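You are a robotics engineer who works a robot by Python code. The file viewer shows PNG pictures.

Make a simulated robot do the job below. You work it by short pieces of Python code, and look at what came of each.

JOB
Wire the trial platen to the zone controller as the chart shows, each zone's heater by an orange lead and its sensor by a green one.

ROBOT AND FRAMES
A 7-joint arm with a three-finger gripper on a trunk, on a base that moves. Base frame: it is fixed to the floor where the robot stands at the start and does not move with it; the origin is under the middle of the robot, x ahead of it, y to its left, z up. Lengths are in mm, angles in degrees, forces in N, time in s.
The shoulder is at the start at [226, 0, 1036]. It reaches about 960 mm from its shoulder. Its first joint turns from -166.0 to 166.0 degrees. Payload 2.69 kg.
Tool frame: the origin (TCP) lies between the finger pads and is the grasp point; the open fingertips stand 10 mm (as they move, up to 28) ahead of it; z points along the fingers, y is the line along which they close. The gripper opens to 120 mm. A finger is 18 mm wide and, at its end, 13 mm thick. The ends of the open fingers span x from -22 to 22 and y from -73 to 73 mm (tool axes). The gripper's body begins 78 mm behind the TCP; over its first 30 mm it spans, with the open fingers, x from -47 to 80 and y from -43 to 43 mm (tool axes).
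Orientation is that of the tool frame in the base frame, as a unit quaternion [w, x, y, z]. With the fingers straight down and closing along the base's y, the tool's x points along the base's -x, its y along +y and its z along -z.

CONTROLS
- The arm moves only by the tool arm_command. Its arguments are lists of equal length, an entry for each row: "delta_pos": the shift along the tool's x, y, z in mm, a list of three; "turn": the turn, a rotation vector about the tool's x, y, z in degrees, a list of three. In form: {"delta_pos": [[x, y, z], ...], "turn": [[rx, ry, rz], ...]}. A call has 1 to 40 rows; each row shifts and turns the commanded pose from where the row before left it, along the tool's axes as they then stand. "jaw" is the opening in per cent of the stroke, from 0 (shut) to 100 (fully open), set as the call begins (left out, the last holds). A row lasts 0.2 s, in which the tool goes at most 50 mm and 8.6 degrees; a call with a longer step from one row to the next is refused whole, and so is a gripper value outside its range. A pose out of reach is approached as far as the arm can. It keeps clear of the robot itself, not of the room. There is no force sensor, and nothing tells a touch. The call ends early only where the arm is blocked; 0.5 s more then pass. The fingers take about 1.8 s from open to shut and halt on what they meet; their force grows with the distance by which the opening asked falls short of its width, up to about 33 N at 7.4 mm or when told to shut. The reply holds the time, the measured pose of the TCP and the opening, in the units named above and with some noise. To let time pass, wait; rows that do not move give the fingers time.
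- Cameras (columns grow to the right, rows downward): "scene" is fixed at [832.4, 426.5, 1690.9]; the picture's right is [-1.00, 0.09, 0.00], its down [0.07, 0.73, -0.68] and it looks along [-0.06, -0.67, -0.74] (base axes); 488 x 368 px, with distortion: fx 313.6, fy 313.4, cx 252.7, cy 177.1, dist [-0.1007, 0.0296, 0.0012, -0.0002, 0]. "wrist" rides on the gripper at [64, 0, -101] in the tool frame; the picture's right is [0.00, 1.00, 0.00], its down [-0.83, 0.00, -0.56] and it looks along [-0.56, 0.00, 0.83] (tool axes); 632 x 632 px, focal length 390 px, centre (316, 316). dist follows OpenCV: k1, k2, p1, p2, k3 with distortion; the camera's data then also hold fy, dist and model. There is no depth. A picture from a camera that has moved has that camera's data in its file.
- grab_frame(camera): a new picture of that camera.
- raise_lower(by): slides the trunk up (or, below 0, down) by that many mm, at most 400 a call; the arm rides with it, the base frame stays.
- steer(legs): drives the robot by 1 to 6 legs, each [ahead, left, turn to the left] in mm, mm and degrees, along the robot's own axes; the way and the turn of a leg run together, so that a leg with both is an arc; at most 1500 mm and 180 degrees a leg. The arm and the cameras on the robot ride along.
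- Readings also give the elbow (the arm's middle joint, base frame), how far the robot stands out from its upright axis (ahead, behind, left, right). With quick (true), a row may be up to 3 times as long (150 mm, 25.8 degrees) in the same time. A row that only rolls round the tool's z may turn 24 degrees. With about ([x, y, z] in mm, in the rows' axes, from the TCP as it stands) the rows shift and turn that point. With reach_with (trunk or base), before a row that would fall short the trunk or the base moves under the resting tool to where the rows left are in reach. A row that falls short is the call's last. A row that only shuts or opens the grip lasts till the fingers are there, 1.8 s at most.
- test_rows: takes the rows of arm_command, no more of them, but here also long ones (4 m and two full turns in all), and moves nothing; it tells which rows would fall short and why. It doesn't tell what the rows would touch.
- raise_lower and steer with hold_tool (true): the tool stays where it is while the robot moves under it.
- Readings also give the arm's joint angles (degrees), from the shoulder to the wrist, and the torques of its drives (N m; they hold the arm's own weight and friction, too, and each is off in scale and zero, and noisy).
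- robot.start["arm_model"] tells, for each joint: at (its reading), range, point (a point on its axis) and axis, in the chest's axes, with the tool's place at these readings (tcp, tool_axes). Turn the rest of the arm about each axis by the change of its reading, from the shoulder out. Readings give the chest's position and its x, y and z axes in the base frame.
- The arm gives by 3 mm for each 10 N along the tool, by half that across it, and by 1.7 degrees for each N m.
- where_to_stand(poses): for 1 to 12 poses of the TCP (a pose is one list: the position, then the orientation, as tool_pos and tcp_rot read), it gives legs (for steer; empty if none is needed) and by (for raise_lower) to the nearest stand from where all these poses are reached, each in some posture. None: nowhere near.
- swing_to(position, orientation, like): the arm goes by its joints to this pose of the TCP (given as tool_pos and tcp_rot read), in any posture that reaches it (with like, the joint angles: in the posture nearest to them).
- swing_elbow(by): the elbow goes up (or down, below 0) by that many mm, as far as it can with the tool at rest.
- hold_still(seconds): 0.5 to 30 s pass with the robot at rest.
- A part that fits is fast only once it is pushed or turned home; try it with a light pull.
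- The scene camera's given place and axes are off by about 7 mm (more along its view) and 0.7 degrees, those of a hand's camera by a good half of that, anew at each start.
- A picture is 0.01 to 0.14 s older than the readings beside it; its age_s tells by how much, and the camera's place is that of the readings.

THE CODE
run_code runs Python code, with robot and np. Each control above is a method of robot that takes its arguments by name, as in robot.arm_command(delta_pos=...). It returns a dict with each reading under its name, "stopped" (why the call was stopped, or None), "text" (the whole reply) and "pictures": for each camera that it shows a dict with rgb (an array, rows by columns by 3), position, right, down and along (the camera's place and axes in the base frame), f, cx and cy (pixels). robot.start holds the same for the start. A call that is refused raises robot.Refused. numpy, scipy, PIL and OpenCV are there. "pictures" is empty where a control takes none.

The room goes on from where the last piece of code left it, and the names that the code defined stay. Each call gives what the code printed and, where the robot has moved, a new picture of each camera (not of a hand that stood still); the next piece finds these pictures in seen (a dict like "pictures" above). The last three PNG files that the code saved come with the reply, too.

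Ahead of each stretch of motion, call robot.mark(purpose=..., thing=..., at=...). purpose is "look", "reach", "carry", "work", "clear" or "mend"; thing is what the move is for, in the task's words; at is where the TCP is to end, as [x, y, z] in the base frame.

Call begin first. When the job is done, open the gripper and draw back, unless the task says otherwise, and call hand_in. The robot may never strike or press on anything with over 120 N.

Request:
begin()

```text
The code runs in /workdir/runs/start0.
t: 0.0
tool_pos: [533.9, 69.1, 1104.6]
tcp_rot: [0.0, 0.0, 1.0, -0.001]
gripper_width: 120.2
joint angles: [-78.1, 111.0, 50.3, 116.4, 50.8, 112.0, 126.1]
joint torques: [0.07, 10.69, -7.52, -4.37, -0.01, 0.19, 0.02]
elbow: [319.4, 317.2, 1184.7]
trunk travel left (down, up): [-613.0, 0.0]
robot x, y, heading: [-0.8, -0.6, -0.0]
stands out: [585.0, 306.0, 387.0, 306.0]
chest position: [125.7, 0.4, 1036.2]
chest axes: [[1.0, 0.0, 0.0], [0.0, 1.0, 0.0], [0.0, 0.0, 1.0]]
at 0 s; pictures: scene, wrist
```

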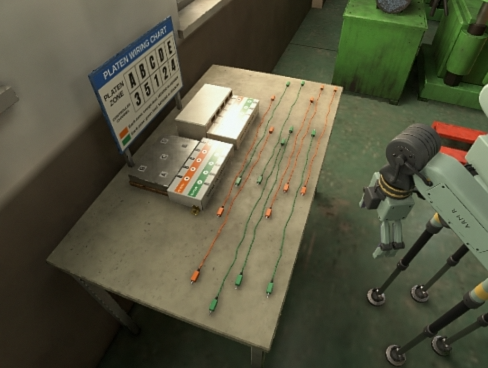

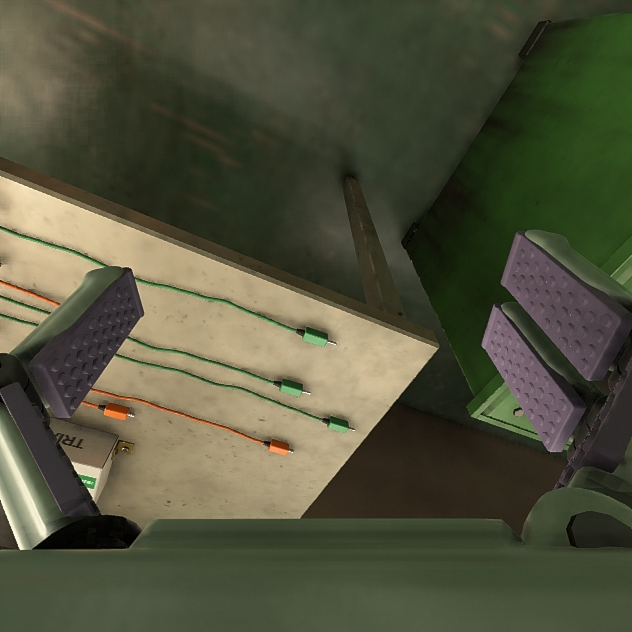

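```python
from PIL import Image
import cv2, json
s=robot.start
for k,v in s.items():
    if k!='pictures': print(k, v)
for c,p in s['pictures'].items():
    print(c,{k:v for k,v in p.items() if k!='rgb'})
im=s['pictures']['scene']['rgb']
Image.fromarray(im).resize((488*3,368*3),Image.BICUBIC).save('a.png')
Image.fromarray(im[0:230,70:290]).resize((220*6,230*6),Image.LANCZOS).save('b.png')
```

```text
stopped None
text t: 0.0
tool_pos: [533.9, 69.1, 1104.6]
tcp_rot: [0.0, 0.0, 1.0, -0.001]
gripper_width: 120.2
joint angles: [-78.1, 111.0, 50.3, 116.4, 50.8, 112.0, 126.1]
joint torques: [0.07, 10.69, -7.52, -4.37, -0.01, 0.19, 0.02]
elbow: [319.4, 317.2, 1184.7]
trunk travel left (down, up): [-613.0, 0.0]
robot x, y, heading: [-0.8, -0.6, -0.0]
stands out: [585.0, 306.0, 387.0, 306.0]
chest position: [125.7, 0.4, 1036.2]
chest axes: [[1.0, 0.0, 0.0], [0.0, 1.0, 0.0], [0.0, 0.0, 1.0]]
t 0.0
tool_pos [533.9, 69.1, 1104.6]
tcp_rot [0.0, 0.0, 1.0, -0.001]
gripper_width 120.2
joint angles [-78.1, 111.0, 50.3, 116.4, 50.8, 112.0, 126.1]
joint torques [0.07, 10.69, -7.52, -4.37, -0.01, 0.19, 0.02]
elbow [319.4, 317.2, 1184.7]
trunk travel left (down, up) [-613.0, 0.0]
robot x, y, heading [-0.8, -0.6, -0.0]
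stands out [585.0, 306.0, 387.0, 306.0]
chest position [125.7, 0.4, 1036.2]
chest axes [[1.0, 0.0, 0.0], [0.0, 1.0, 0.0], [0.0, 0.0, 1.0]]
arm_model {'at': [-78.1, 110.99, 50.32, 116.38, 50.82, 112.02, 126.15], 'range': [[-164.0, 164.0], [-66.0, 124.0], [-147.0, 147.0], [2.0, 147.0], [-164.0, 164.0], [-115.0, 115.0], [-172.0, 172.0]], 'point': [[100.0, 0.0, 100.0], [100.0, 0.0, 0.0], [120.8, 98.7, 38.7], [194.2, 315.4, 150.0], [274.4, 252.0, 213.8], [408.3, 68.8, 305.6], [408.3, 68.8, 235.6]], 'axis': [[0.0, 0.0, -1.0], [0.9785, -0.2063, 0.0], [0.1926, 0.9136, 0.3582], [0.6816, 0.1381, -0.7186], [0.5469, -0.7486, 0.3749], [0.8075, 0.5899, 0.0], [-0.0001, 0.0, -1.0]], 'slides': [False, False, False, False, False, False, False], 'tcp': [408.3, 68.8, 70.2], 'tool_axes': [[-1.0, -0.0001, 0.0001], [-0.0001, 1.0, 0.0], [-0.0001, 0.0, -1.0]]}
scene {'position': array([ 832.4,  426.5, 1690.9]), 'right': array([-0.9958,  0.0919,  0.    ]), 'down': array([ 0.0677,  0.7338, -0.6759]), 'along': array([-0.0621, -0.6731, -0.737 ]), 'f': 313.6, 'cx': 252.7, 'cy': 177.1, 'fy': 313.4, 'dist': array([-0.1007,  0.0296,  0.0012, -0.0002,  0.    ]), 'model': 'radial', 'age_s': 0.101}
wrist {'position': array([ 469.9,   69.4, 1209.1]), 'right': array([-0.0051,  1.    , -0.001 ]), 'down': array([0.8311, 0.0048, 0.5562]), 'along': array([ 0.5562,  0.002 , -0.8311]), 'f': 389.8, 'cx': 316.0, 'cy': 316.0, 'age_s': 0.108}
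at 0 s; pictures: a.png, b.png
```

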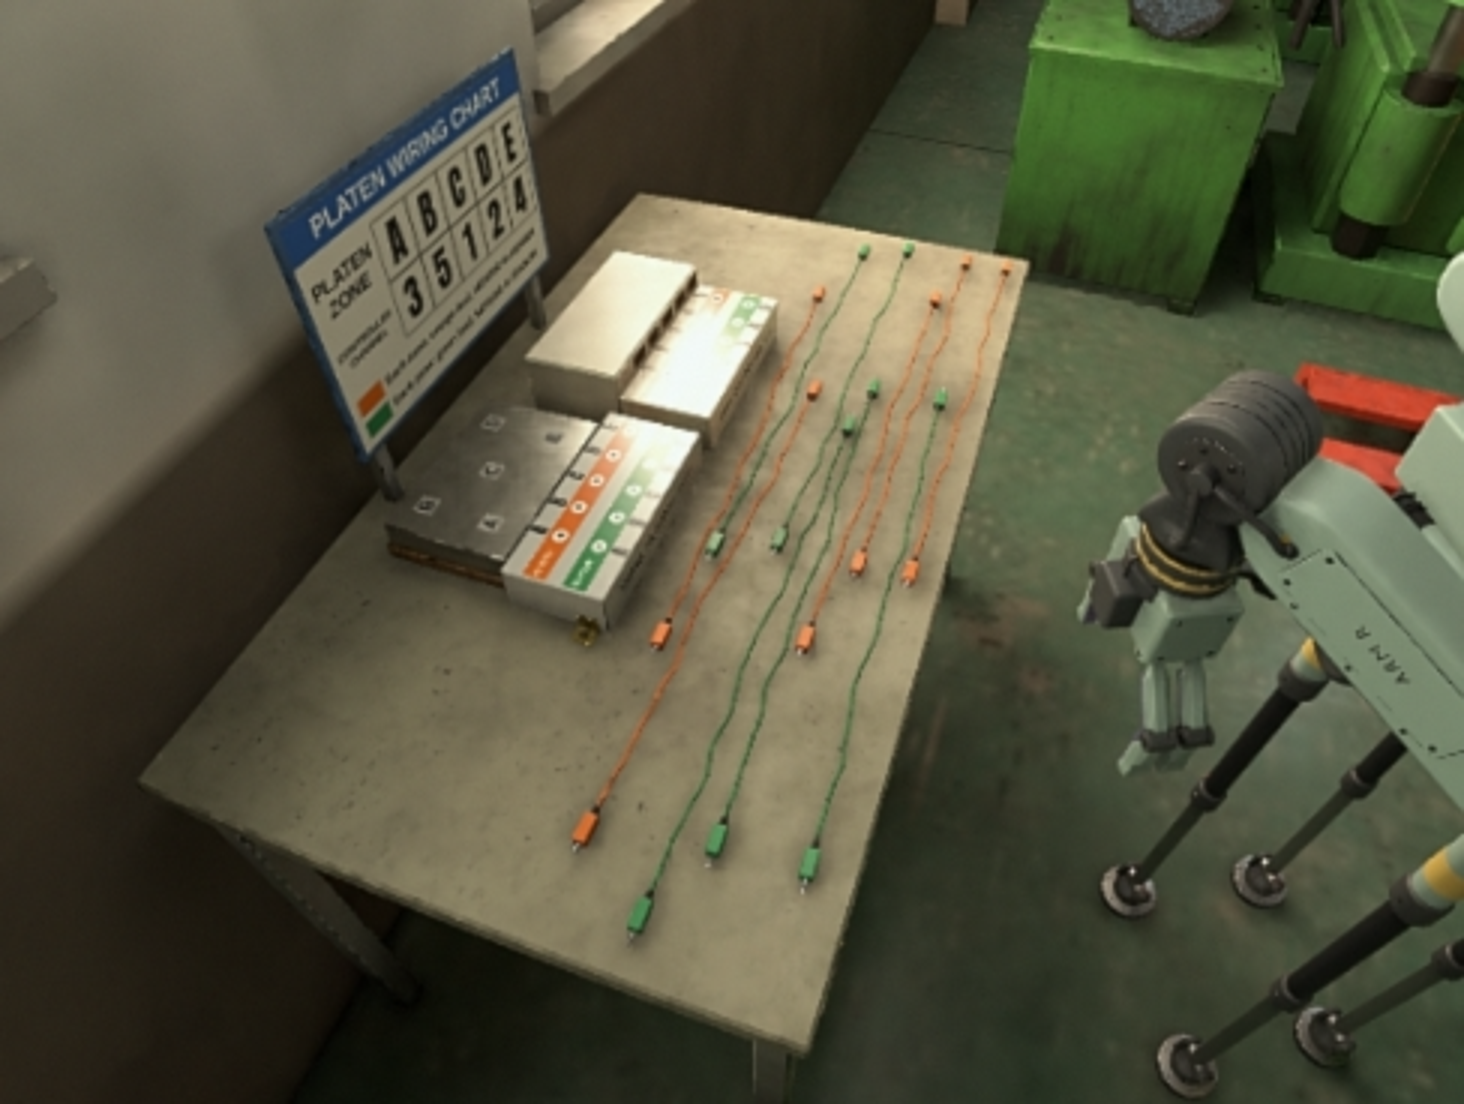

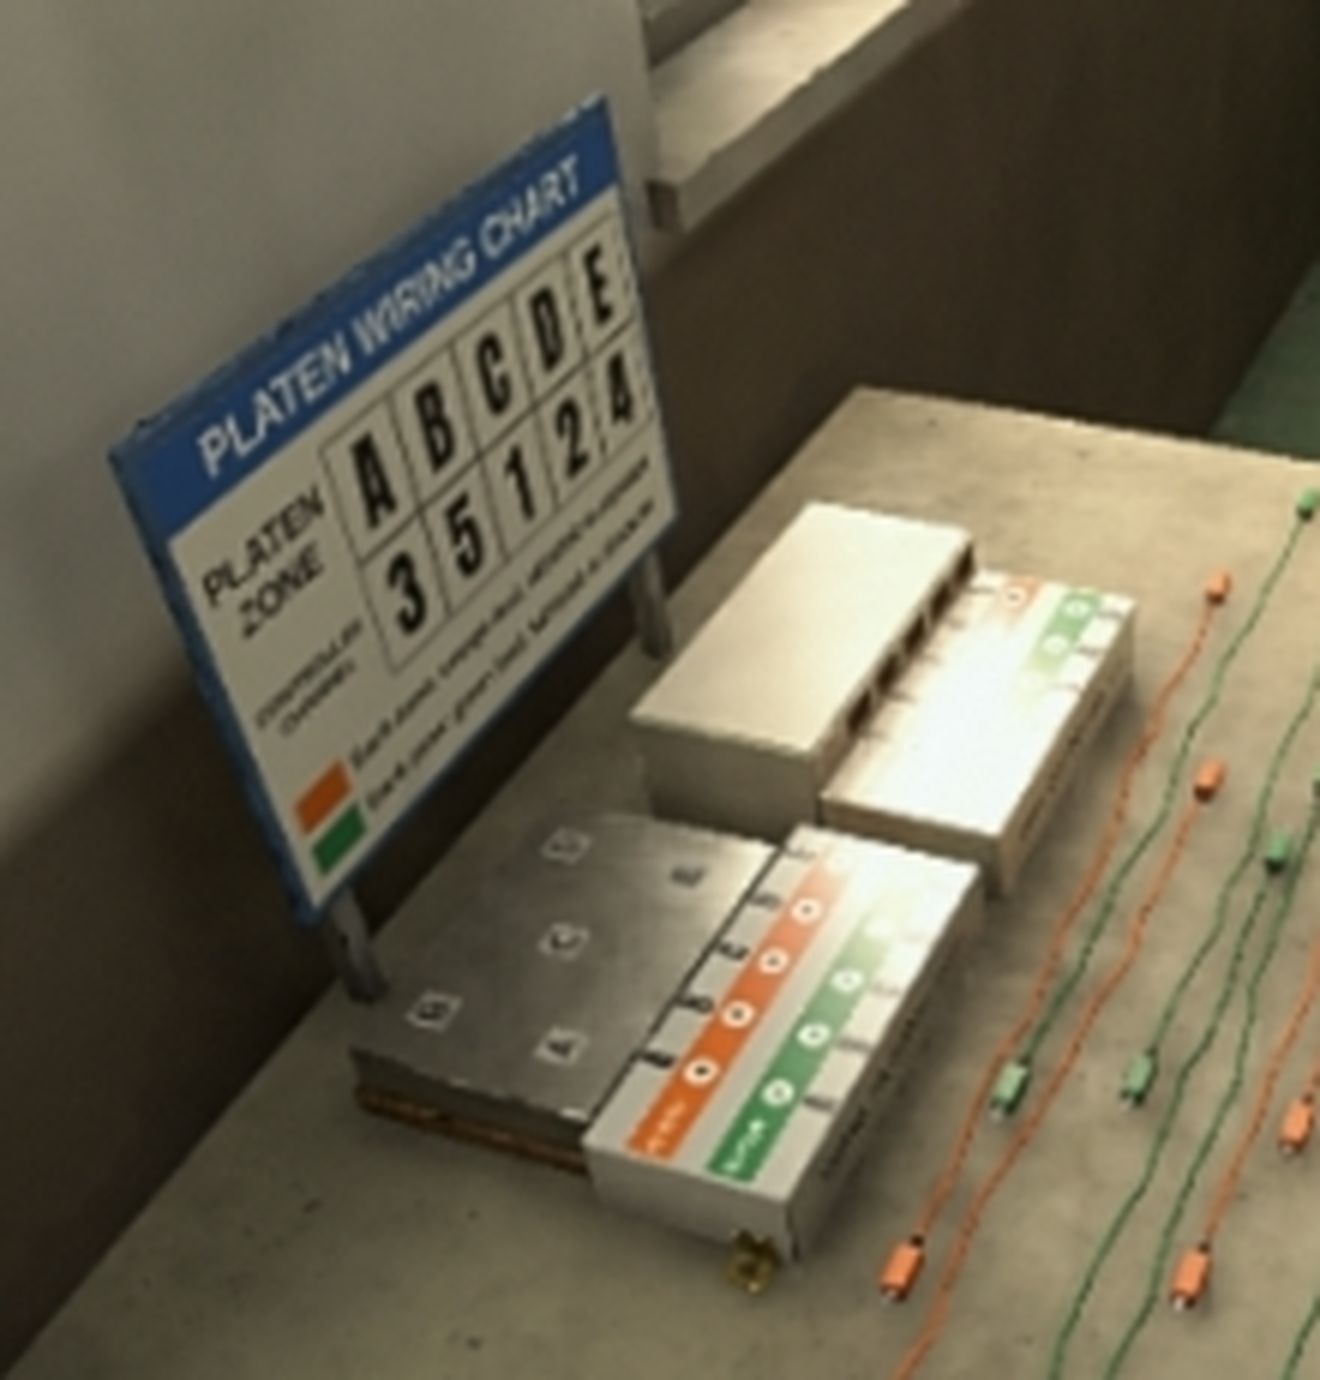

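```python
from scipy.spatial.transform import Rotation as Rot
def avg(cam,n=6):
    ps=[robot.grab_frame(camera=cam)['pictures'][cam] for _ in range(n)]
    p=dict(ps[-1]); p['rgb']=np.mean([q['rgb'].astype(float) for q in ps],0).round().astype(np.uint8)
    for k in ['position','right','down','along']:
        p[k]=np.mean([q[k] for q in ps],0)
    return p
def ray(p,u,v):
    if 'dist' in p and p.get('dist') is not None:
        K=np.array([[p['f'],0,p['cx']],[0,p.get('fy',p['f']),p['cy']],[0,0,1.]])
        x,y=cv2.undistortPoints(np.array([[[u,v]]],float),K,np.array(p['dist'],float))[0,0]
    else:
        x,y=(u-p['cx'])/p['f'],(v-p['cy'])/p['f']
    d=np.array(p['along'])+x*np.array(p['right'])+y*np.array(p['down'])
    return np.array(p['position'],float),d/np.linalg.norm(d)
def onz(p,u,v,z):
    o,d=ray(p,u,v); return o+d*(z-o[2])/d[2]
def proj(p,X):
    X=np.atleast_2d(X)-np.array(p['position'])
    c=np.stack([X@p['right'],X@p['down'],X@p['along']],1)
    if 'dist' in p and p.get('dist') is not None:
        K=np.array([[p['f'],0,p['cx']],[0,p.get('fy',p['f']),p['cy']],[0,0,1.]])
        return cv2.projectPoints(c,np.zeros(3),np.zeros(3),K,np.array(p['dist'],float))[0][:,0]
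    return np.stack([p['cx']+p['f']*c[:,0]/c[:,2],p['cy']+p['f']*c[:,1]/c[:,2]],1)
def tri(rs):
    A=np.zeros((3,3));b=np.zeros(3)
    for o,d in rs:
        M=np.eye(3)-np.outer(d,d);A+=M;b+=M@o
    X=np.linalg.solve(A,b)
    return X,[round(float(np.linalg.norm(np.cross(X-o,d))),1) for o,d in rs]
np.set_printoptions(precision=1,suppress=True,linewidth=160)
S0=avg('scene',10);W0=avg('wrist',4)
for name,a,b in [('corner',(808/3,1050/3),(438,346)),('g1',(810/3,863/3),(315,336)),('g2',(716/3,838/3),(292,387)),('g3',(639/3,915/3),(338,425)),('o1',(585/3,828/3),(280,447)),('o2',(660/3,633/3),(117,411))]:
    print(name,tri([ray(S0,a[0]-.33,a[1]-.33),ray(W0,*b)]))
Image.fromarray(S0['rgb'][0:230,70:290]).resize((220*6,230*6),Image.LANCZOS).save('b.png')
Image.fromarray(W0['rgb'][250:530,0:400]).resize((1600,1120),Image.LANCZOS).save('a.png')
```

```text
corner (array([773.9, 227.4, 819. ]), [2.8, 2.8])
g1 (array([751.1,  69.1, 832.4]), [0.1, 0.1])
g2 (array([837.3,  37.4, 831.8]), [1.9, 1.9])
g3 (array([913.1, 103.1, 829.2]), [0.1, 0.1])
o1 (array([963.8,  15.4, 829.8]), [1.9, 1.9])
o2 (array([ 885.6, -210.3,  831.7]), [3.4, 3.4])
at 0 s; pictures: b.png, a.png
```

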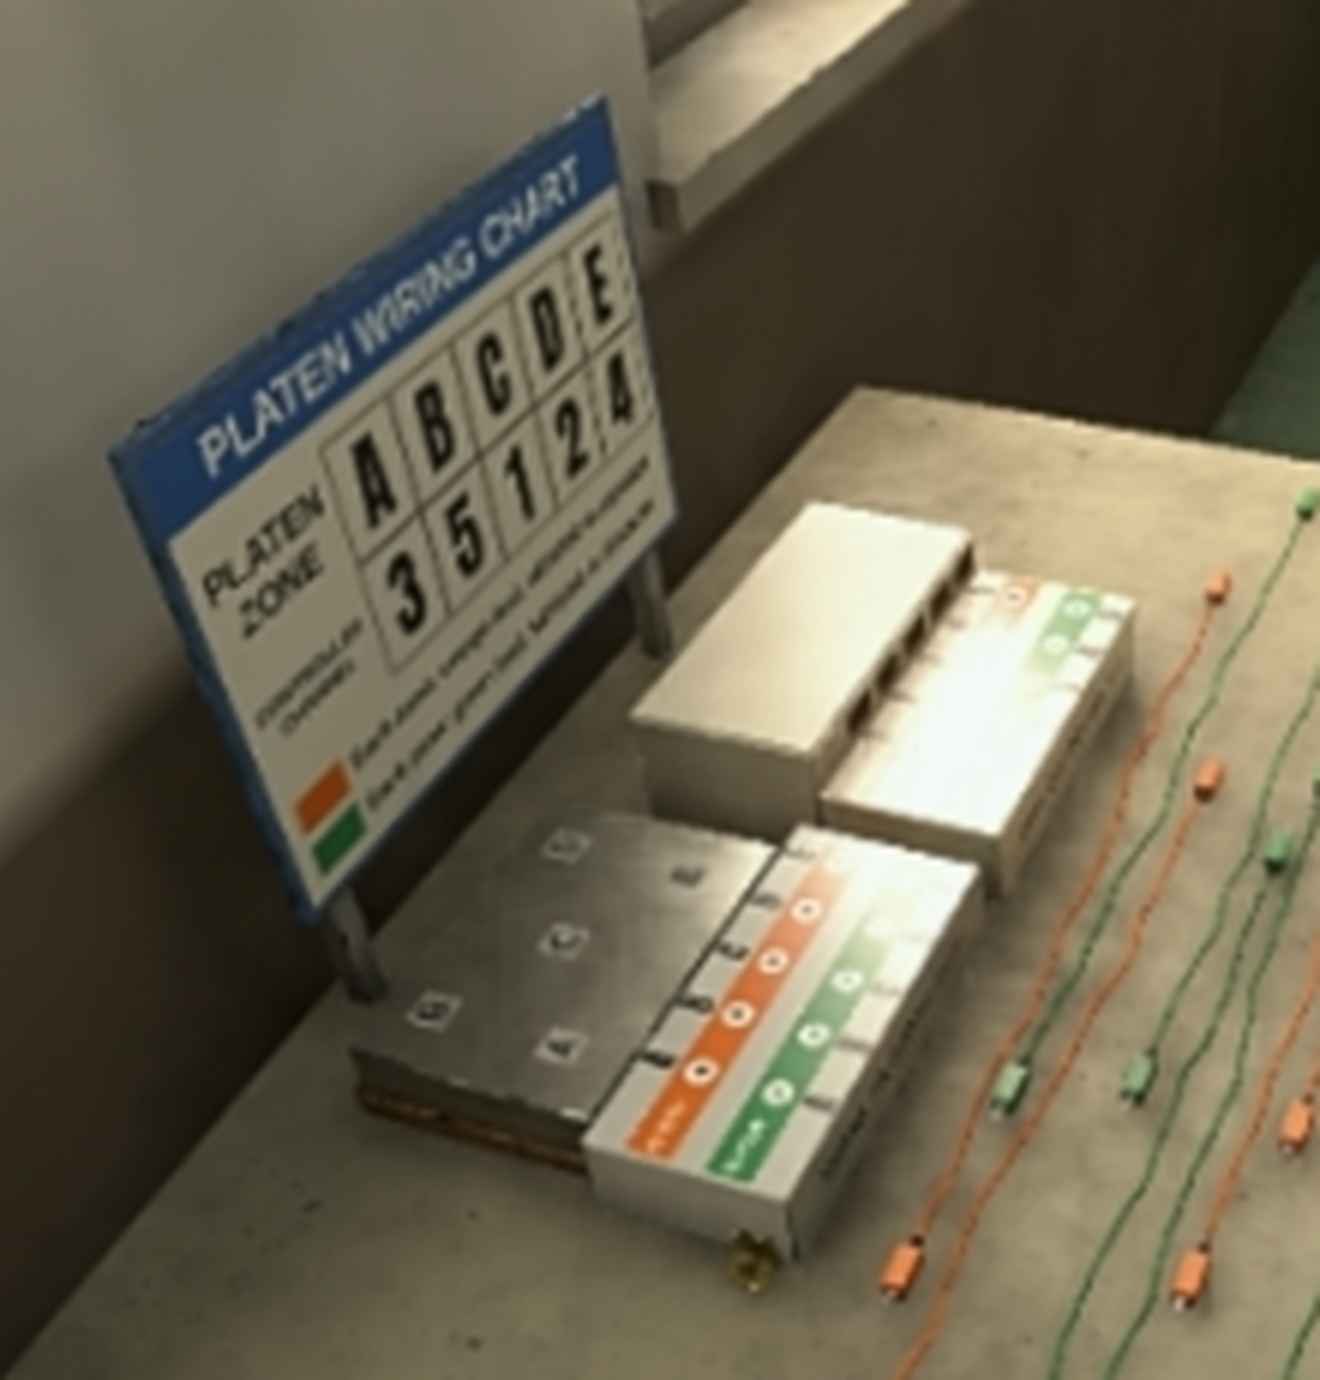

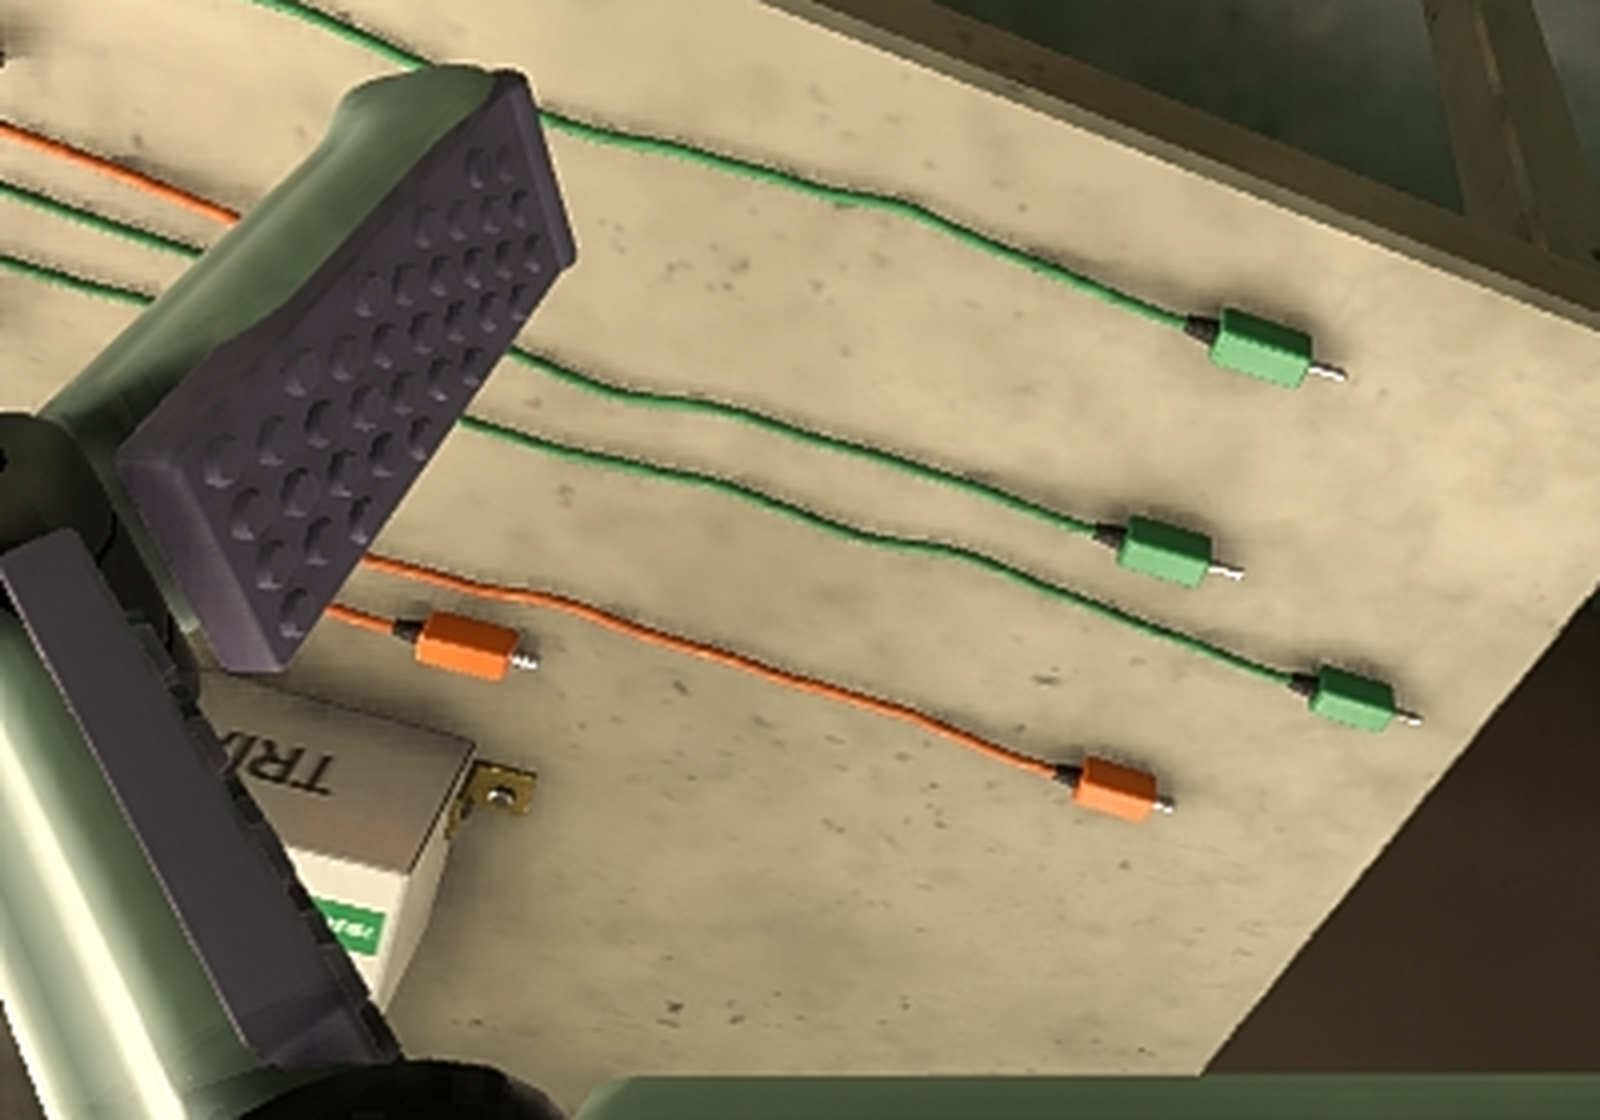

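```python
ZT=822
for n,(u,v) in dict(c1=(808,1050),c2=(140,778),c3=(640,194),c4=(1030,263)).items():
    print(n,onz(S0,u/3-.33,v/3-.33,ZT))
def ortho(p,z,o,ex,ey,w,h,s):
    # image col along ex, row along ey
    jj,ii=np.meshgrid(np.arange(int(w*s)),np.arange(int(h*s)))
    X=np.array([o[0],o[1],z])+jj.reshape(-1,1)/s*np.array([ex[0],ex[1],0])+ii.reshape(-1,1)/s*np.array([ey[0],ey[1],0])
    Xc=X-p['position']; x=Xc@p['right']/(Xc@p['along']); y=Xc@p['down']/(Xc@p['along'])
    if p.get('dist') is not None:
        k1,k2,p1,p2,k3=p['dist'];r2=x*x+y*y;f=1+k1*r2+k2*r2*r2
        x,y=x*f+2*p1*x*y+p2*(r2+2*x*x),y*f+p1*(r2+2*y*y)+2*p2*x*y
    u=(p['cx']+p['f']*x).reshape(jj.shape).astype(np.float32);v=(p['cy']+p.get('fy',p['f'])*y).reshape(jj.shape).astype(np.float32)
    return cv2.remap(p['rgb'],u,v,cv2.INTER_CUBIC)
im=ortho(S0,ZT+5,(1500,400),(0,-1),(-1,0),1700,1300,0.9).copy()
for x in range(200,1501,100):
    cv2.line(im,(0,int((1500-x)*.9)),(1530,int((1500-x)*.9)),(255,255,0),1);cv2.putText(im,str(x),(2,int((1500-x)*.9)-3),0,.5,(255,255,0))
for y in range(-1300,401,100):
    cv2.line(im,(int((400-y)*.9),0),(int((400-y)*.9),1170),(255,255,0),1);cv2.putText(im,str(y),(int((400-y)*.9)+2,15),0,.5,(255,255,0))
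Image.fromarray(im).save('a.png')
```

```text
c1 [772.6 230.4 822. ]
c2 [1438.4  -78.9  822. ]
c3 [  905.3 -1264.    822. ]
c4 [ 231.1 -957.9  822. ]
at 0 s; pictures: a.png
```

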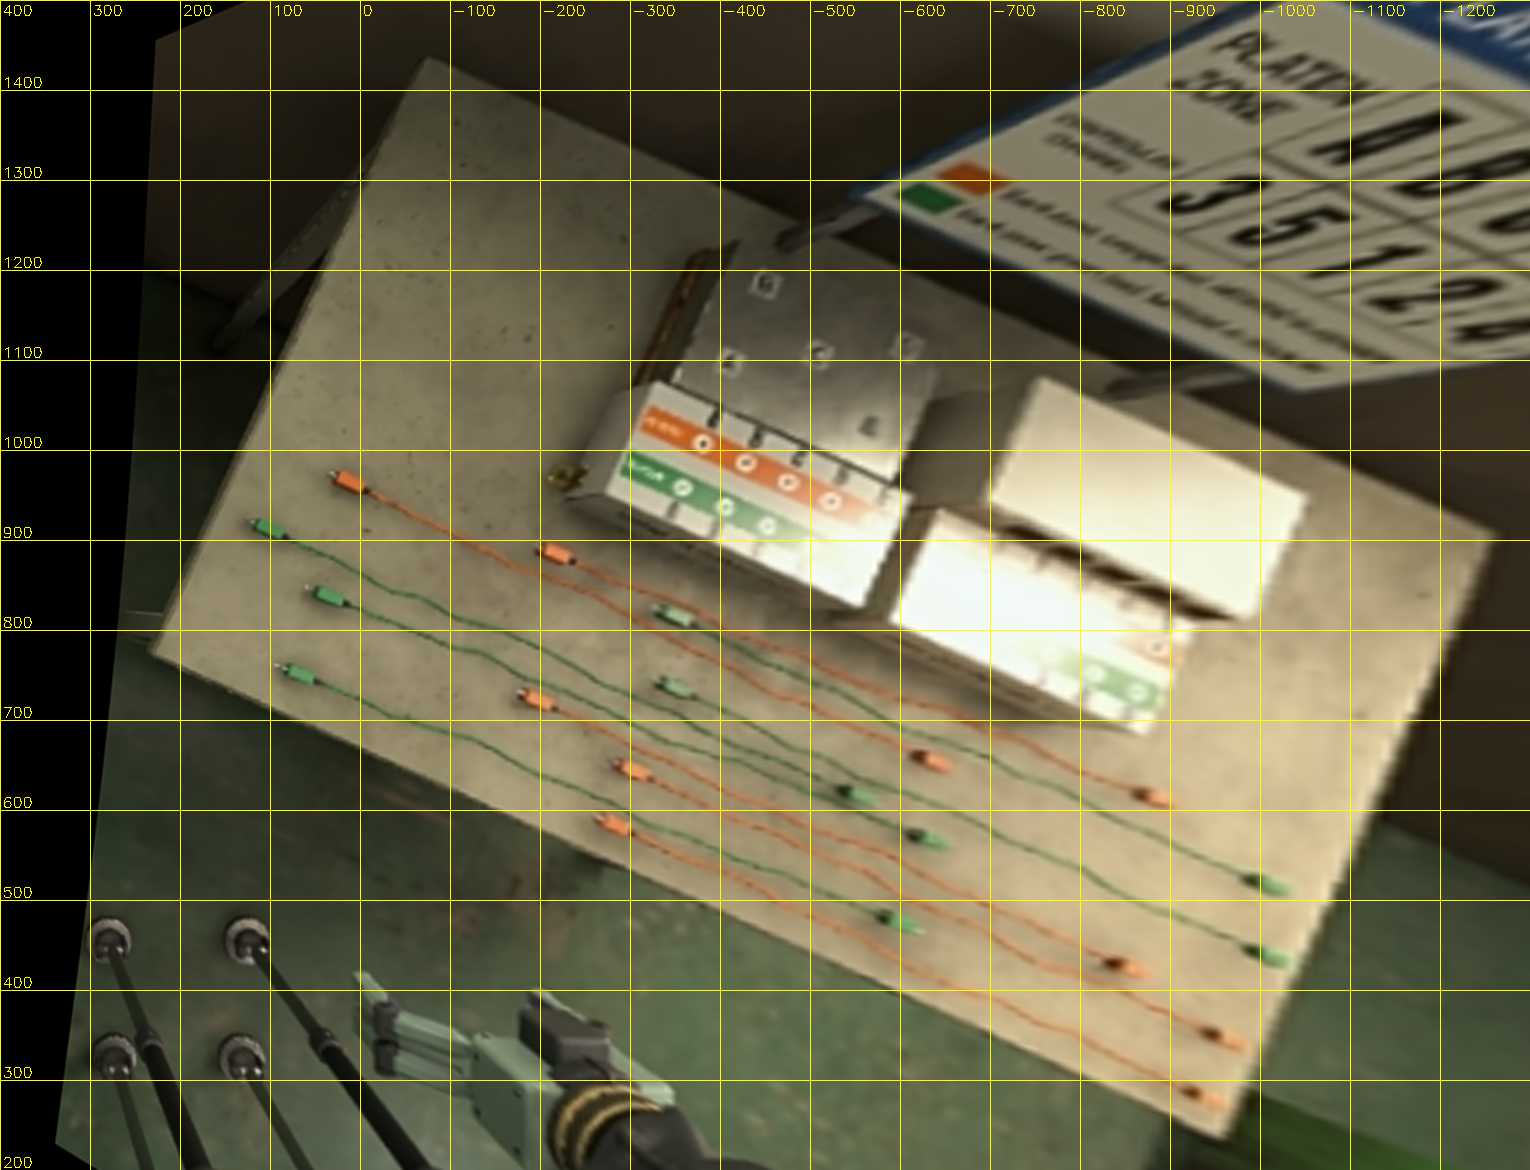

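```python
import time
TH=np.radians(-24.5); EA=np.array([np.cos(TH),np.sin(TH),0]); EL=np.array([-np.sin(TH),np.cos(TH),0]); EZ=np.array([0,0,1.])
O_T=np.array([502,-364,0.]); RT=np.stack([EA,EL,EZ],1)
def T2B(p): return O_T+RT@np.array(p,float)
def B2T(p): return (np.array(p,float)-O_T)@RT
leads={'O1':((660,633),(819,293)),'G1':((716,543),(864,252)),'O2':((585,828),(815,389)),'G2':((780,538),(908,249)),'G3':((639,915),(848,426)),'G4':((716,838),(873,387)),'O3':((806,637),(935,299)),'O4':((858,561),(966,262)),'G5':((810,863),(940,399)),'O5':((911,571),(1006,266))}
for n,(a,b) in leads.items():
    A=B2T(onz(S0,a[0]/3-.33,a[1]/3-.33,ZT+8));B=B2T(onz(S0,b[0]/3-.33,b[1]/3-.33,ZT+8));print(n,A,B,np.linalg.norm(A-B).round())
def sb(u,v): return (70+u/6-.42,v/6-.42)
for n,uv in dict(oA=(701,1071),oB=(737,1014),oC=(773,961),oD=(807,909),gA=(778,1092),gB=(813,1034),gC=(847,979),o5=(1015,596),g5=(1078,607),g4=(1056,646),pf1=(781,1200),pf2=(978,866),pb1=(583,1135),cf1=(998,835),cf2=(1135,600),cb1=(822,796)).items():
    print(n,B2T(onz(S0,*sb(*uv),ZT+50)))
print('box bottom',B2T(onz(S0,*sb(793,1258),ZT)))
for uv in [(1128,890),(1259,879),(1187,1064),(1324,1036)]: print('foot',onz(S0,uv[0]/3,uv[1]/3,15))
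AM=robot.start['arm_model']
Q0=np.array(AM['at']);PT=np.array(AM['point']);AX=np.array(AM['axis']);AX/=np.linalg.norm(AX,axis=1)[:,None];RNG=np.array(AM['range'])
def fk(q,full=False):
    R=np.eye(3);t=np.zeros(3);ps=[];ax=[]
    for i in range(7):
        ps.append(R@PT[i]+t);ax.append(R@AX[i])
        Ri=Rot.from_rotvec(AX[i]*np.radians(q[i]-Q0[i])).as_matrix()
        t=t+R@(PT[i]-Ri@PT[i]);R=R@Ri
    p=R@np.array(AM['tcp'])+t;Rt=R@np.array(AM['tool_axes']).T
    return (p,Rt,np.array(ps),np.array(ax)) if full else (p,Rt)
p,R_,ps,ax=fk(np.zeros(7),True);print(p,R_,ps,ax,sep='\n')
```

```text
O1 [287.9 293.9 830. ] [ 315.4 -423.5  830. ] 718.0
G1 [277.  145.1 830. ] [ 278.5 -572.9  830. ] 718.0
O2 [264.2 535.3 830. ] [ 249.2 -182.   830. ] 717.0
G2 [205.4 111.3 830. ] [ 208.6 -609.2  830. ] 720.0
G3 [180.1 595.9 830. ] [ 182.3 -119.2  830. ] 715.0
G4 [140.4 502.1 830. ] [ 171.  -214.6  830. ] 717.0
O3 [130.1 244.7 830. ] [ 132.3 -471.1  830. ] 716.0
O4 [104.4 115.9 830. ] [ 104.9 -602.2  830. ] 718.0
G5 [ 47.3 496.3 830. ] [  73.  -220.6  830. ] 717.0
O5 [ 40.  110.3 830. ] [  37.5 -614.   830. ] 724.0
oA [440.8 229.  872. ]
oB [441.8 179.7 872. ]
oC [441.3 130.7 872. ]
oD [441.7  80.3 872. ]
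gA [390.2 229.  872. ]
gB [390.7 179.7 872. ]
gC [390.8 130.1 872. ]
o5 [ 443.4 -296.4  872. ]
g5 [ 392.3 -298.2  872. ]
g4 [ 390.5 -244.1  872. ]
pf1 [353.4 301.3 872. ]
pf2 [353.3   5.9 872. ]
pb1 [482.4 296.3 872. ]
cf1 [352.2 -27.4 872. ]
cf2 [ 354.1 -321.7  872. ]
cb1 [481.  -26.4 872. ]
box bottom [351.6 303.7 822. ]
foot [  99.  -155.7   15. ]
foot [-156.  -145.6   15. ]
foot [ 98.5 142.1  15. ]
foot [-152.4  131.    15. ]
[ 100.    -0.  -955.4]
[[-1. -0. -0.]
 [-0.  1.  0.]
 [ 0.  0. -1.]]
[[ 100.     0.   100. ]
 [ 100.     0.     0. ]
 [ 100.     0.  -108. ]
 [ 135.3    0.  -360. ]
 [ 100.    -0.  -475.2]
 [ 100.    -0.  -720. ]
 [  99.9   -0.  -790. ]]
[[ 0.  0. -1.]
 [-0. -1.  0.]
 [-0.  0. -1.]
 [-0. -1. -0.]
 [-0.  0. -1.]
 [-0. -1. -0.]
 [-0.  0. -1.]]
at 0 s; pictures: none, as the robot has not moved
```

```python
def Rz(d): return Rot.from_euler('z',d,degrees=True).as_matrix()
def Ry(d): return Rot.from_euler('y',d,degrees=True).as_matrix()
def Rx(d): return Rot.from_euler('x',d,degrees=True).as_matrix()
def zyz(R,sgn=1):
    b=np.arctan2(np.hypot(R[0,2],R[1,2]),R[2,2]);a=np.arctan2(R[1,2],R[0,2]);c=np.arctan2(R[2,1],-R[2,0])
    if sgn<0: b=-b;a+=np.pi;c+=np.pi
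    return (np.degrees([a,b,c])+180)%360-180
D_=np.diag([-1.,1,-1])
def ik_all(p,R,psis=np.arange(-180,180,5)):
    # p,R in chest axes; returns list of (psi,q,elbow)
    S=np.array([100.,0,0]);W=p-235.4*R[:,2]-S;d=np.linalg.norm(W);L=np.hypot(35.3,360)
    if d>2*L-3: return []
    q4=np.degrees(2*np.arccos(d/2/L))+2*np.degrees(np.arctan2(35.3,360))
    u=np.array([35.3,0,-360]);w0=u+Ry(-q4)@np.array([-35.3,0,-360]);n0=w0/np.linalg.norm(w0)
    e0=u-n0*(u@n0);e0/=np.linalg.norm(e0);F0=np.stack([n0,e0,np.cross(n0,e0)],1)
    n=W/d;up=EZ-n*n[2];up/=np.linalg.norm(up);lf=np.cross(up,n);out=[]
    for ps in psis:
        e=np.cos(np.radians(ps))*up+np.sin(np.radians(ps))*lf
        R3=np.stack([n,e,np.cross(n,e)],1)@F0.T
        Rw=(R3@Ry(-q4)).T@R@D_
        for s1 in(-1,1):
            for s2 in (-1,1):
                q=np.r_[-zyz(R3,s1),q4,-zyz(Rw,s2)]
                out.append((ps,q,S+R3@u))
    return out
def marg(q): return min((q-RNG[:,0]).min(),(RNG[:,1]-q).min())
def R_pick(p,th):
    p=np.array(p,float);p/=np.linalg.norm(p);t=np.radians(th)
    z=-np.cos(t)*EZ+np.sin(t)*p;x=-np.cos(t)*p-np.sin(t)*EZ
    return np.stack([x,np.cross(z,x),z],1)
def R_ins(h,th):
    h=np.array(h,float);h/=np.linalg.norm(h);t=np.radians(th)
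    z=np.cos(t)*h-np.sin(t)*EZ;x=np.sin(t)*h+np.cos(t)*EZ
    return np.stack([x,np.cross(z,x),z],1)
PL={n:(B2T(onz(S0,a[0]/3-.33,a[1]/3-.33,ZT+8)),B2T(onz(S0,b[0]/3-.33,b[1]/3-.33,ZT+8))) for n,(a,b) in leads.items()}
def show(ab,lb,dz=0,th=15):
    C=np.array([ab+126,lb,1036+dz])
    poses=[(n+'L',v[0]+[0,0,20],R_pick([0,1,0],th)) for n,v in PL.items()]+[(n+'R',v[1]+[0,0,20],R_pick([0,-1,0],th)) for n,v in PL.items()]
    poses+=[('i%d,%d'%(a,l),np.array([a-20,l,900.]),R_ins([1,0,0],th)) for a in(391,441) for l in (230,30,-100,-300)]
    for n,p,R in poses:
        sol=[(marg(q),ps,q,e) for ps,q,e in ik_all(p-C,R) if q[1]>0 and 0<ps<130]
        if not sol: print(n,'unreach');continue
        ok=[s for s in sol if s[0]>3]
        b=max(sol,key=lambda s:s[0]); print(n,round(b[0]),b[1],b[2].round(),'psi',(min(s[1] for s in ok),max(s[1] for s in ok)) if ok else None, 'elbz',round(b[3][2]+C[2]))
print([ (ps,q) for ps,q,e in ik_all(np.array(AM['tcp']),np.array(AM['tool_axes']).T,[65,70]) if marg(q)>0])
show(-390,0)
```

```text
[]
O1L 23 80 [-78. 101.  93. 102.  94.  91.  67.] psi (np.int64(55), np.int64(105)) elbz 1101
G1L 20 80 [-68. 101.  91. 114.  91.  95.  45.] psi (np.int64(60), np.int64(100)) elbz 1106
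O2L 28 85 [-81.  96.  92.  67.  98.  87. 104.] psi (np.int64(35), np.int64(125)) elbz 1071
G2L 18 80 [-73. 102.  89. 129.  88.  96.  34.] psi (np.int64(60), np.int64(95)) elbz 1110
G3L 28 85 [-91.  96.  92.  68.  98.  84. 113.] psi (np.int64(35), np.int64(125)) elbz 1072
G4L 27 85 [-103.   97.   90.   95.   98.   87.   98.] psi (np.int64(55), np.int64(120)) elbz 1078
O3L 14 75 [-100.  106.   90.  133.   90.   87.   56.] psi (np.int64(60), np.int64(100)) elbz 1138
O4L 1 60 [-87. 121.  90. 146.  80.  77.  32.] psi None elbz 1222
G5L 27 85 [-118.   97.   89.  107.   98.   86.  100.] psi (np.int64(55), np.int64(115)) elbz 1080
O5L -10 50 [-98. 131.  85. 157.  77.  67.  32.] psi None elbz 1275
O1R 33 95 [ -2.  90.  84.  78. -92. -82.  14.] psi (np.int64(45), np.int64(125)) elbz 1039
G1R 33 95 [ 23.  91.  84.  52. -91. -81.  15.] psi (np.int64(35), np.int64(125)) elbz 1046
O2R 29 90 [-43.  93.  85. 118. -99. -78.  15.] psi (np.int64(60), np.int64(125)) elbz 1057
G2R 33 95 [ 27.  91.  84.  58. -89. -81.   5.] psi (np.int64(35), np.int64(125)) elbz 1044
G3R 14 75 [ -58.  106.   90.  133. -107.  -65.   18.] psi (np.int64(60), np.int64(125)) elbz 1138
G4R 17 75 [ -41.  106.   91.  130. -103.  -64.    3.] psi (np.int64(60), np.int64(125)) elbz 1137
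O3R 33 95 [  3.  89.  83. 102. -87. -82. -15.] psi (np.int64(55), np.int64(125)) elbz 1034
O4R 33 95 [ 25.  90.  84.  77. -85. -82. -12.] psi (np.int64(45), np.int64(125)) elbz 1039
G5R 3 60 [-40. 121.  91. 144.  75.  50. 169.] psi None elbz 1221
O5R 33 95 [ 29.  90.  84.  82. -83. -82. -21.] psi (np.int64(50), np.int64(125)) elbz 1038
i391,230 21 70 [-96. 102. 109. 126.  12. -28.  70.] psi (np.int64(50), np.int64(125)) elbz 1101
i391,30 8 60 [-67. 112. 115. 139.   2. -64.  61.] psi (np.int64(50), np.int64(125)) elbz 1156
i391,-100 10 60 [-42. 112. 115. 137. -11. -82.  58.] psi (np.int64(50), np.int64(125)) elbz 1155
i391,-300 19 65 [ -9. 105. 112. 117. -24. -95.  61.] psi (np.int64(45), np.int64(125)) elbz 1119
i441,230 29 80 [-90.  93. 104. 118.  -3. -27.  89.] psi (np.int64(45), np.int64(125)) elbz 1048
i441,30 17 65 [-64. 107. 112. 130.  -1. -60.  67.] psi (np.int64(50), np.int64(125)) elbz 1127
i441,-100 19 70 [-44. 102. 109. 128.  -9. -77.  69.] psi (np.int64(50), np.int64(125)) elbz 1102
i441,-300 24 75 [-13.  97. 106. 110. -17. -91.  72.] psi (np.int64(45), np.int64(125)) elbz 1068
at 0 s; pictures: none, as the robot has not moved
```

```python
so=ik_all(np.array(AM['tcp']),np.array(AM['tool_axes']).T,np.arange(40,90,2))
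b=min(so,key=lambda s:np.abs(s[1]-Q0).sum());print(b, fk(b[1])[0])
def worst(ab,lb,dz=0,th=15):
    C=np.array([ab+126,lb,1036+dz])
    poses=[(n+'L',v[0]+[0,0,20],R_pick([0,1,0],th)) for n,v in PL.items()]+[(n+'R',v[1]+[0,0,20],R_pick([0,-1,0],th)) for n,v in PL.items()]
    poses+=[('i%d,%d'%(a,l),np.array([a-20,l,900.]),R_ins([1,0,0],th)) for a in(391,441) for l in (230,30,-100,-300)]
    r=[]
    for n,p,R in poses:
        sol=[marg(q) for ps,q,e in ik_all(p-C,R,np.arange(30,130,10)) if q[1]>0]
        r.append((round(max(sol)) if sol else -99,n))
    return sorted(r)[:4]
for ab in (-430,-460,-490,-520):
    for lb in (-30,0,30): print(ab,lb,worst(ab,lb))
```

```text
(np.int64(88), array([-79.7, 112.8,  51.2, 116.4,  49.9, 110.2, 127.8]), array([184.8, 313.1, 160. ])) [408.3  68.8  70.2]
-430 -30 [(-2, 'O5L'), (6, 'G5R'), (9, 'O4L'), (16, 'i391,-100')]
-430 0 [(-3, 'O5L'), (8, 'O4L'), (9, 'G5R'), (15, 'i391,30')]
-430 30 [(-99, 'G1R'), (-4, 'O5L'), (7, 'O4L'), (12, 'G5R')]
-460 -30 [(3, 'O5L'), (11, 'G5R'), (14, 'O4L'), (20, 'G2L')]
-460 0 [(-99, 'G1R'), (2, 'O5L'), (13, 'G5R'), (13, 'O4L')]
-460 30 [(-99, 'G1R'), (-99, 'G2R'), (1, 'O5L'), (12, 'O4L')]
-490 -30 [(-99, 'G1R'), (-99, 'O2L'), (8, 'O5L'), (16, 'G5R')]
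-490 0 [(-99, 'G1R'), (-99, 'G2R'), (7, 'O5L'), (18, 'G5R')]
-490 30 [(-99, 'G1R'), (-99, 'G2R'), (6, 'O5L'), (18, 'G2L')]
-520 -30 [(-99, 'G1R'), (-99, 'G2R'), (-99, 'G3L'), (-99, 'O2L')]
-520 0 [(-99, 'G1R'), (-99, 'G2R'), (-99, 'O2L'), (12, 'O5L')]
-520 30 [(-99, 'G1R'), (-99, 'G2R'), (-99, 'O1R'), (11, 'O5L')]
at 0 s; pictures: none, as the robot has not moved
```

```python
tgt=T2B([-450,-30,0])
robot.mark(purpose="reach",thing="orange lead",at=T2B([84,39,1105]).round().tolist())
d=Rz(12.25)@(tgt-[-0.8,-0.6,0])/0.9924
r=robot.steer(legs=[[float(d[0]),float(d[1]),-24.5]])
print(tgt,r['text'])
```

```text
[  80.1 -204.7    0. ] t: 2.4
tool_pos: [592.9, -362.9, 1106.7]
tcp_rot: [0.001, 0.213, 0.977, 0.0]
gripper_width: 120.2
joint angles: [-78.1, 111.0, 50.3, 116.4, 50.8, 112.0, 126.2]
joint torques: [0.38, 10.5, -7.41, -3.92, -0.07, 0.23, -0.08]
elbow: [500.4, -49.7, 1187.5]
trunk travel left (down, up): [-613.0, 0.0]
robot x, y, heading: [81.9, -202.6, -24.5]
stands out: [585.0, 306.0, 387.0, 306.0]
chest position: [194.3, -256.1, 1036.3]
chest axes: [[0.9095, -0.4157, 0.0], [0.4157, 0.9095, 0.0002], [0.0, -0.0001, 1.0]]
at 2 s; pictures: scene, wrist
```

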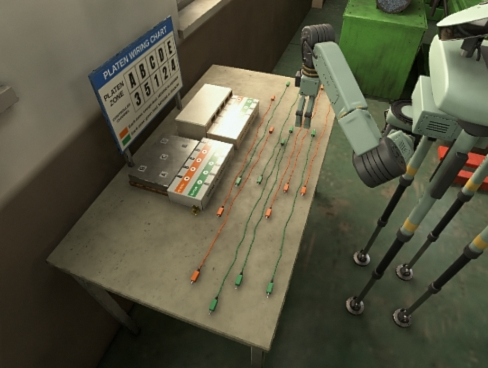

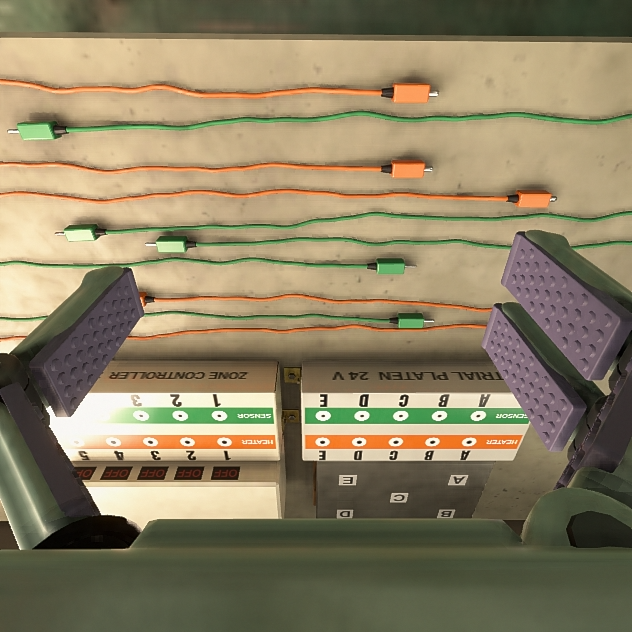

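```python
def state(n=6,cam='wrist'):
    rs=[robot.grab_frame(camera=cam) for _ in range(n)]
    ps=[r['pictures'][cam] for r in rs]
    p=dict(ps[-1]); p['rgb']=np.mean([q['rgb'].astype(float) for q in ps],0).round().astype(np.uint8)
    for k in ['position','right','down','along']: p[k]=np.mean([q[k] for q in ps],0)
    p['rs']=[{k:v for k,v in r.items() if k!='pictures'} for r in rs]
    return p
W1=state(8)
for r in W1['rs']: print({k:v for k,v in r.items() if k in('t','tool_pos','tcp_rot','joint angles','chest position','robot x, y, heading')})
print(W1['rs'][0]['text'])
def crop(p,u0,v0,u1,v1,s,fn=None,rot=False):
    im=cv2.resize(p['rgb'][v0:v1,u0:u1],None,fx=s,fy=s,interpolation=cv2.INTER_CUBIC)
    if rot: im=im[::-1,::-1]
    if fn: Image.fromarray(im).save(fn)
    return im
crop(W1,40,340,560,530,3,'a.png',True)
crop(W1,360,70,460,190,10,'b.png')
crop(W1,0,110,200,270,7,'c.png')
```

```text
{}
{}
{}
{}
{}
{}
{}
{}
taken
at 2 s; pictures: a.png, b.png, c.png
```

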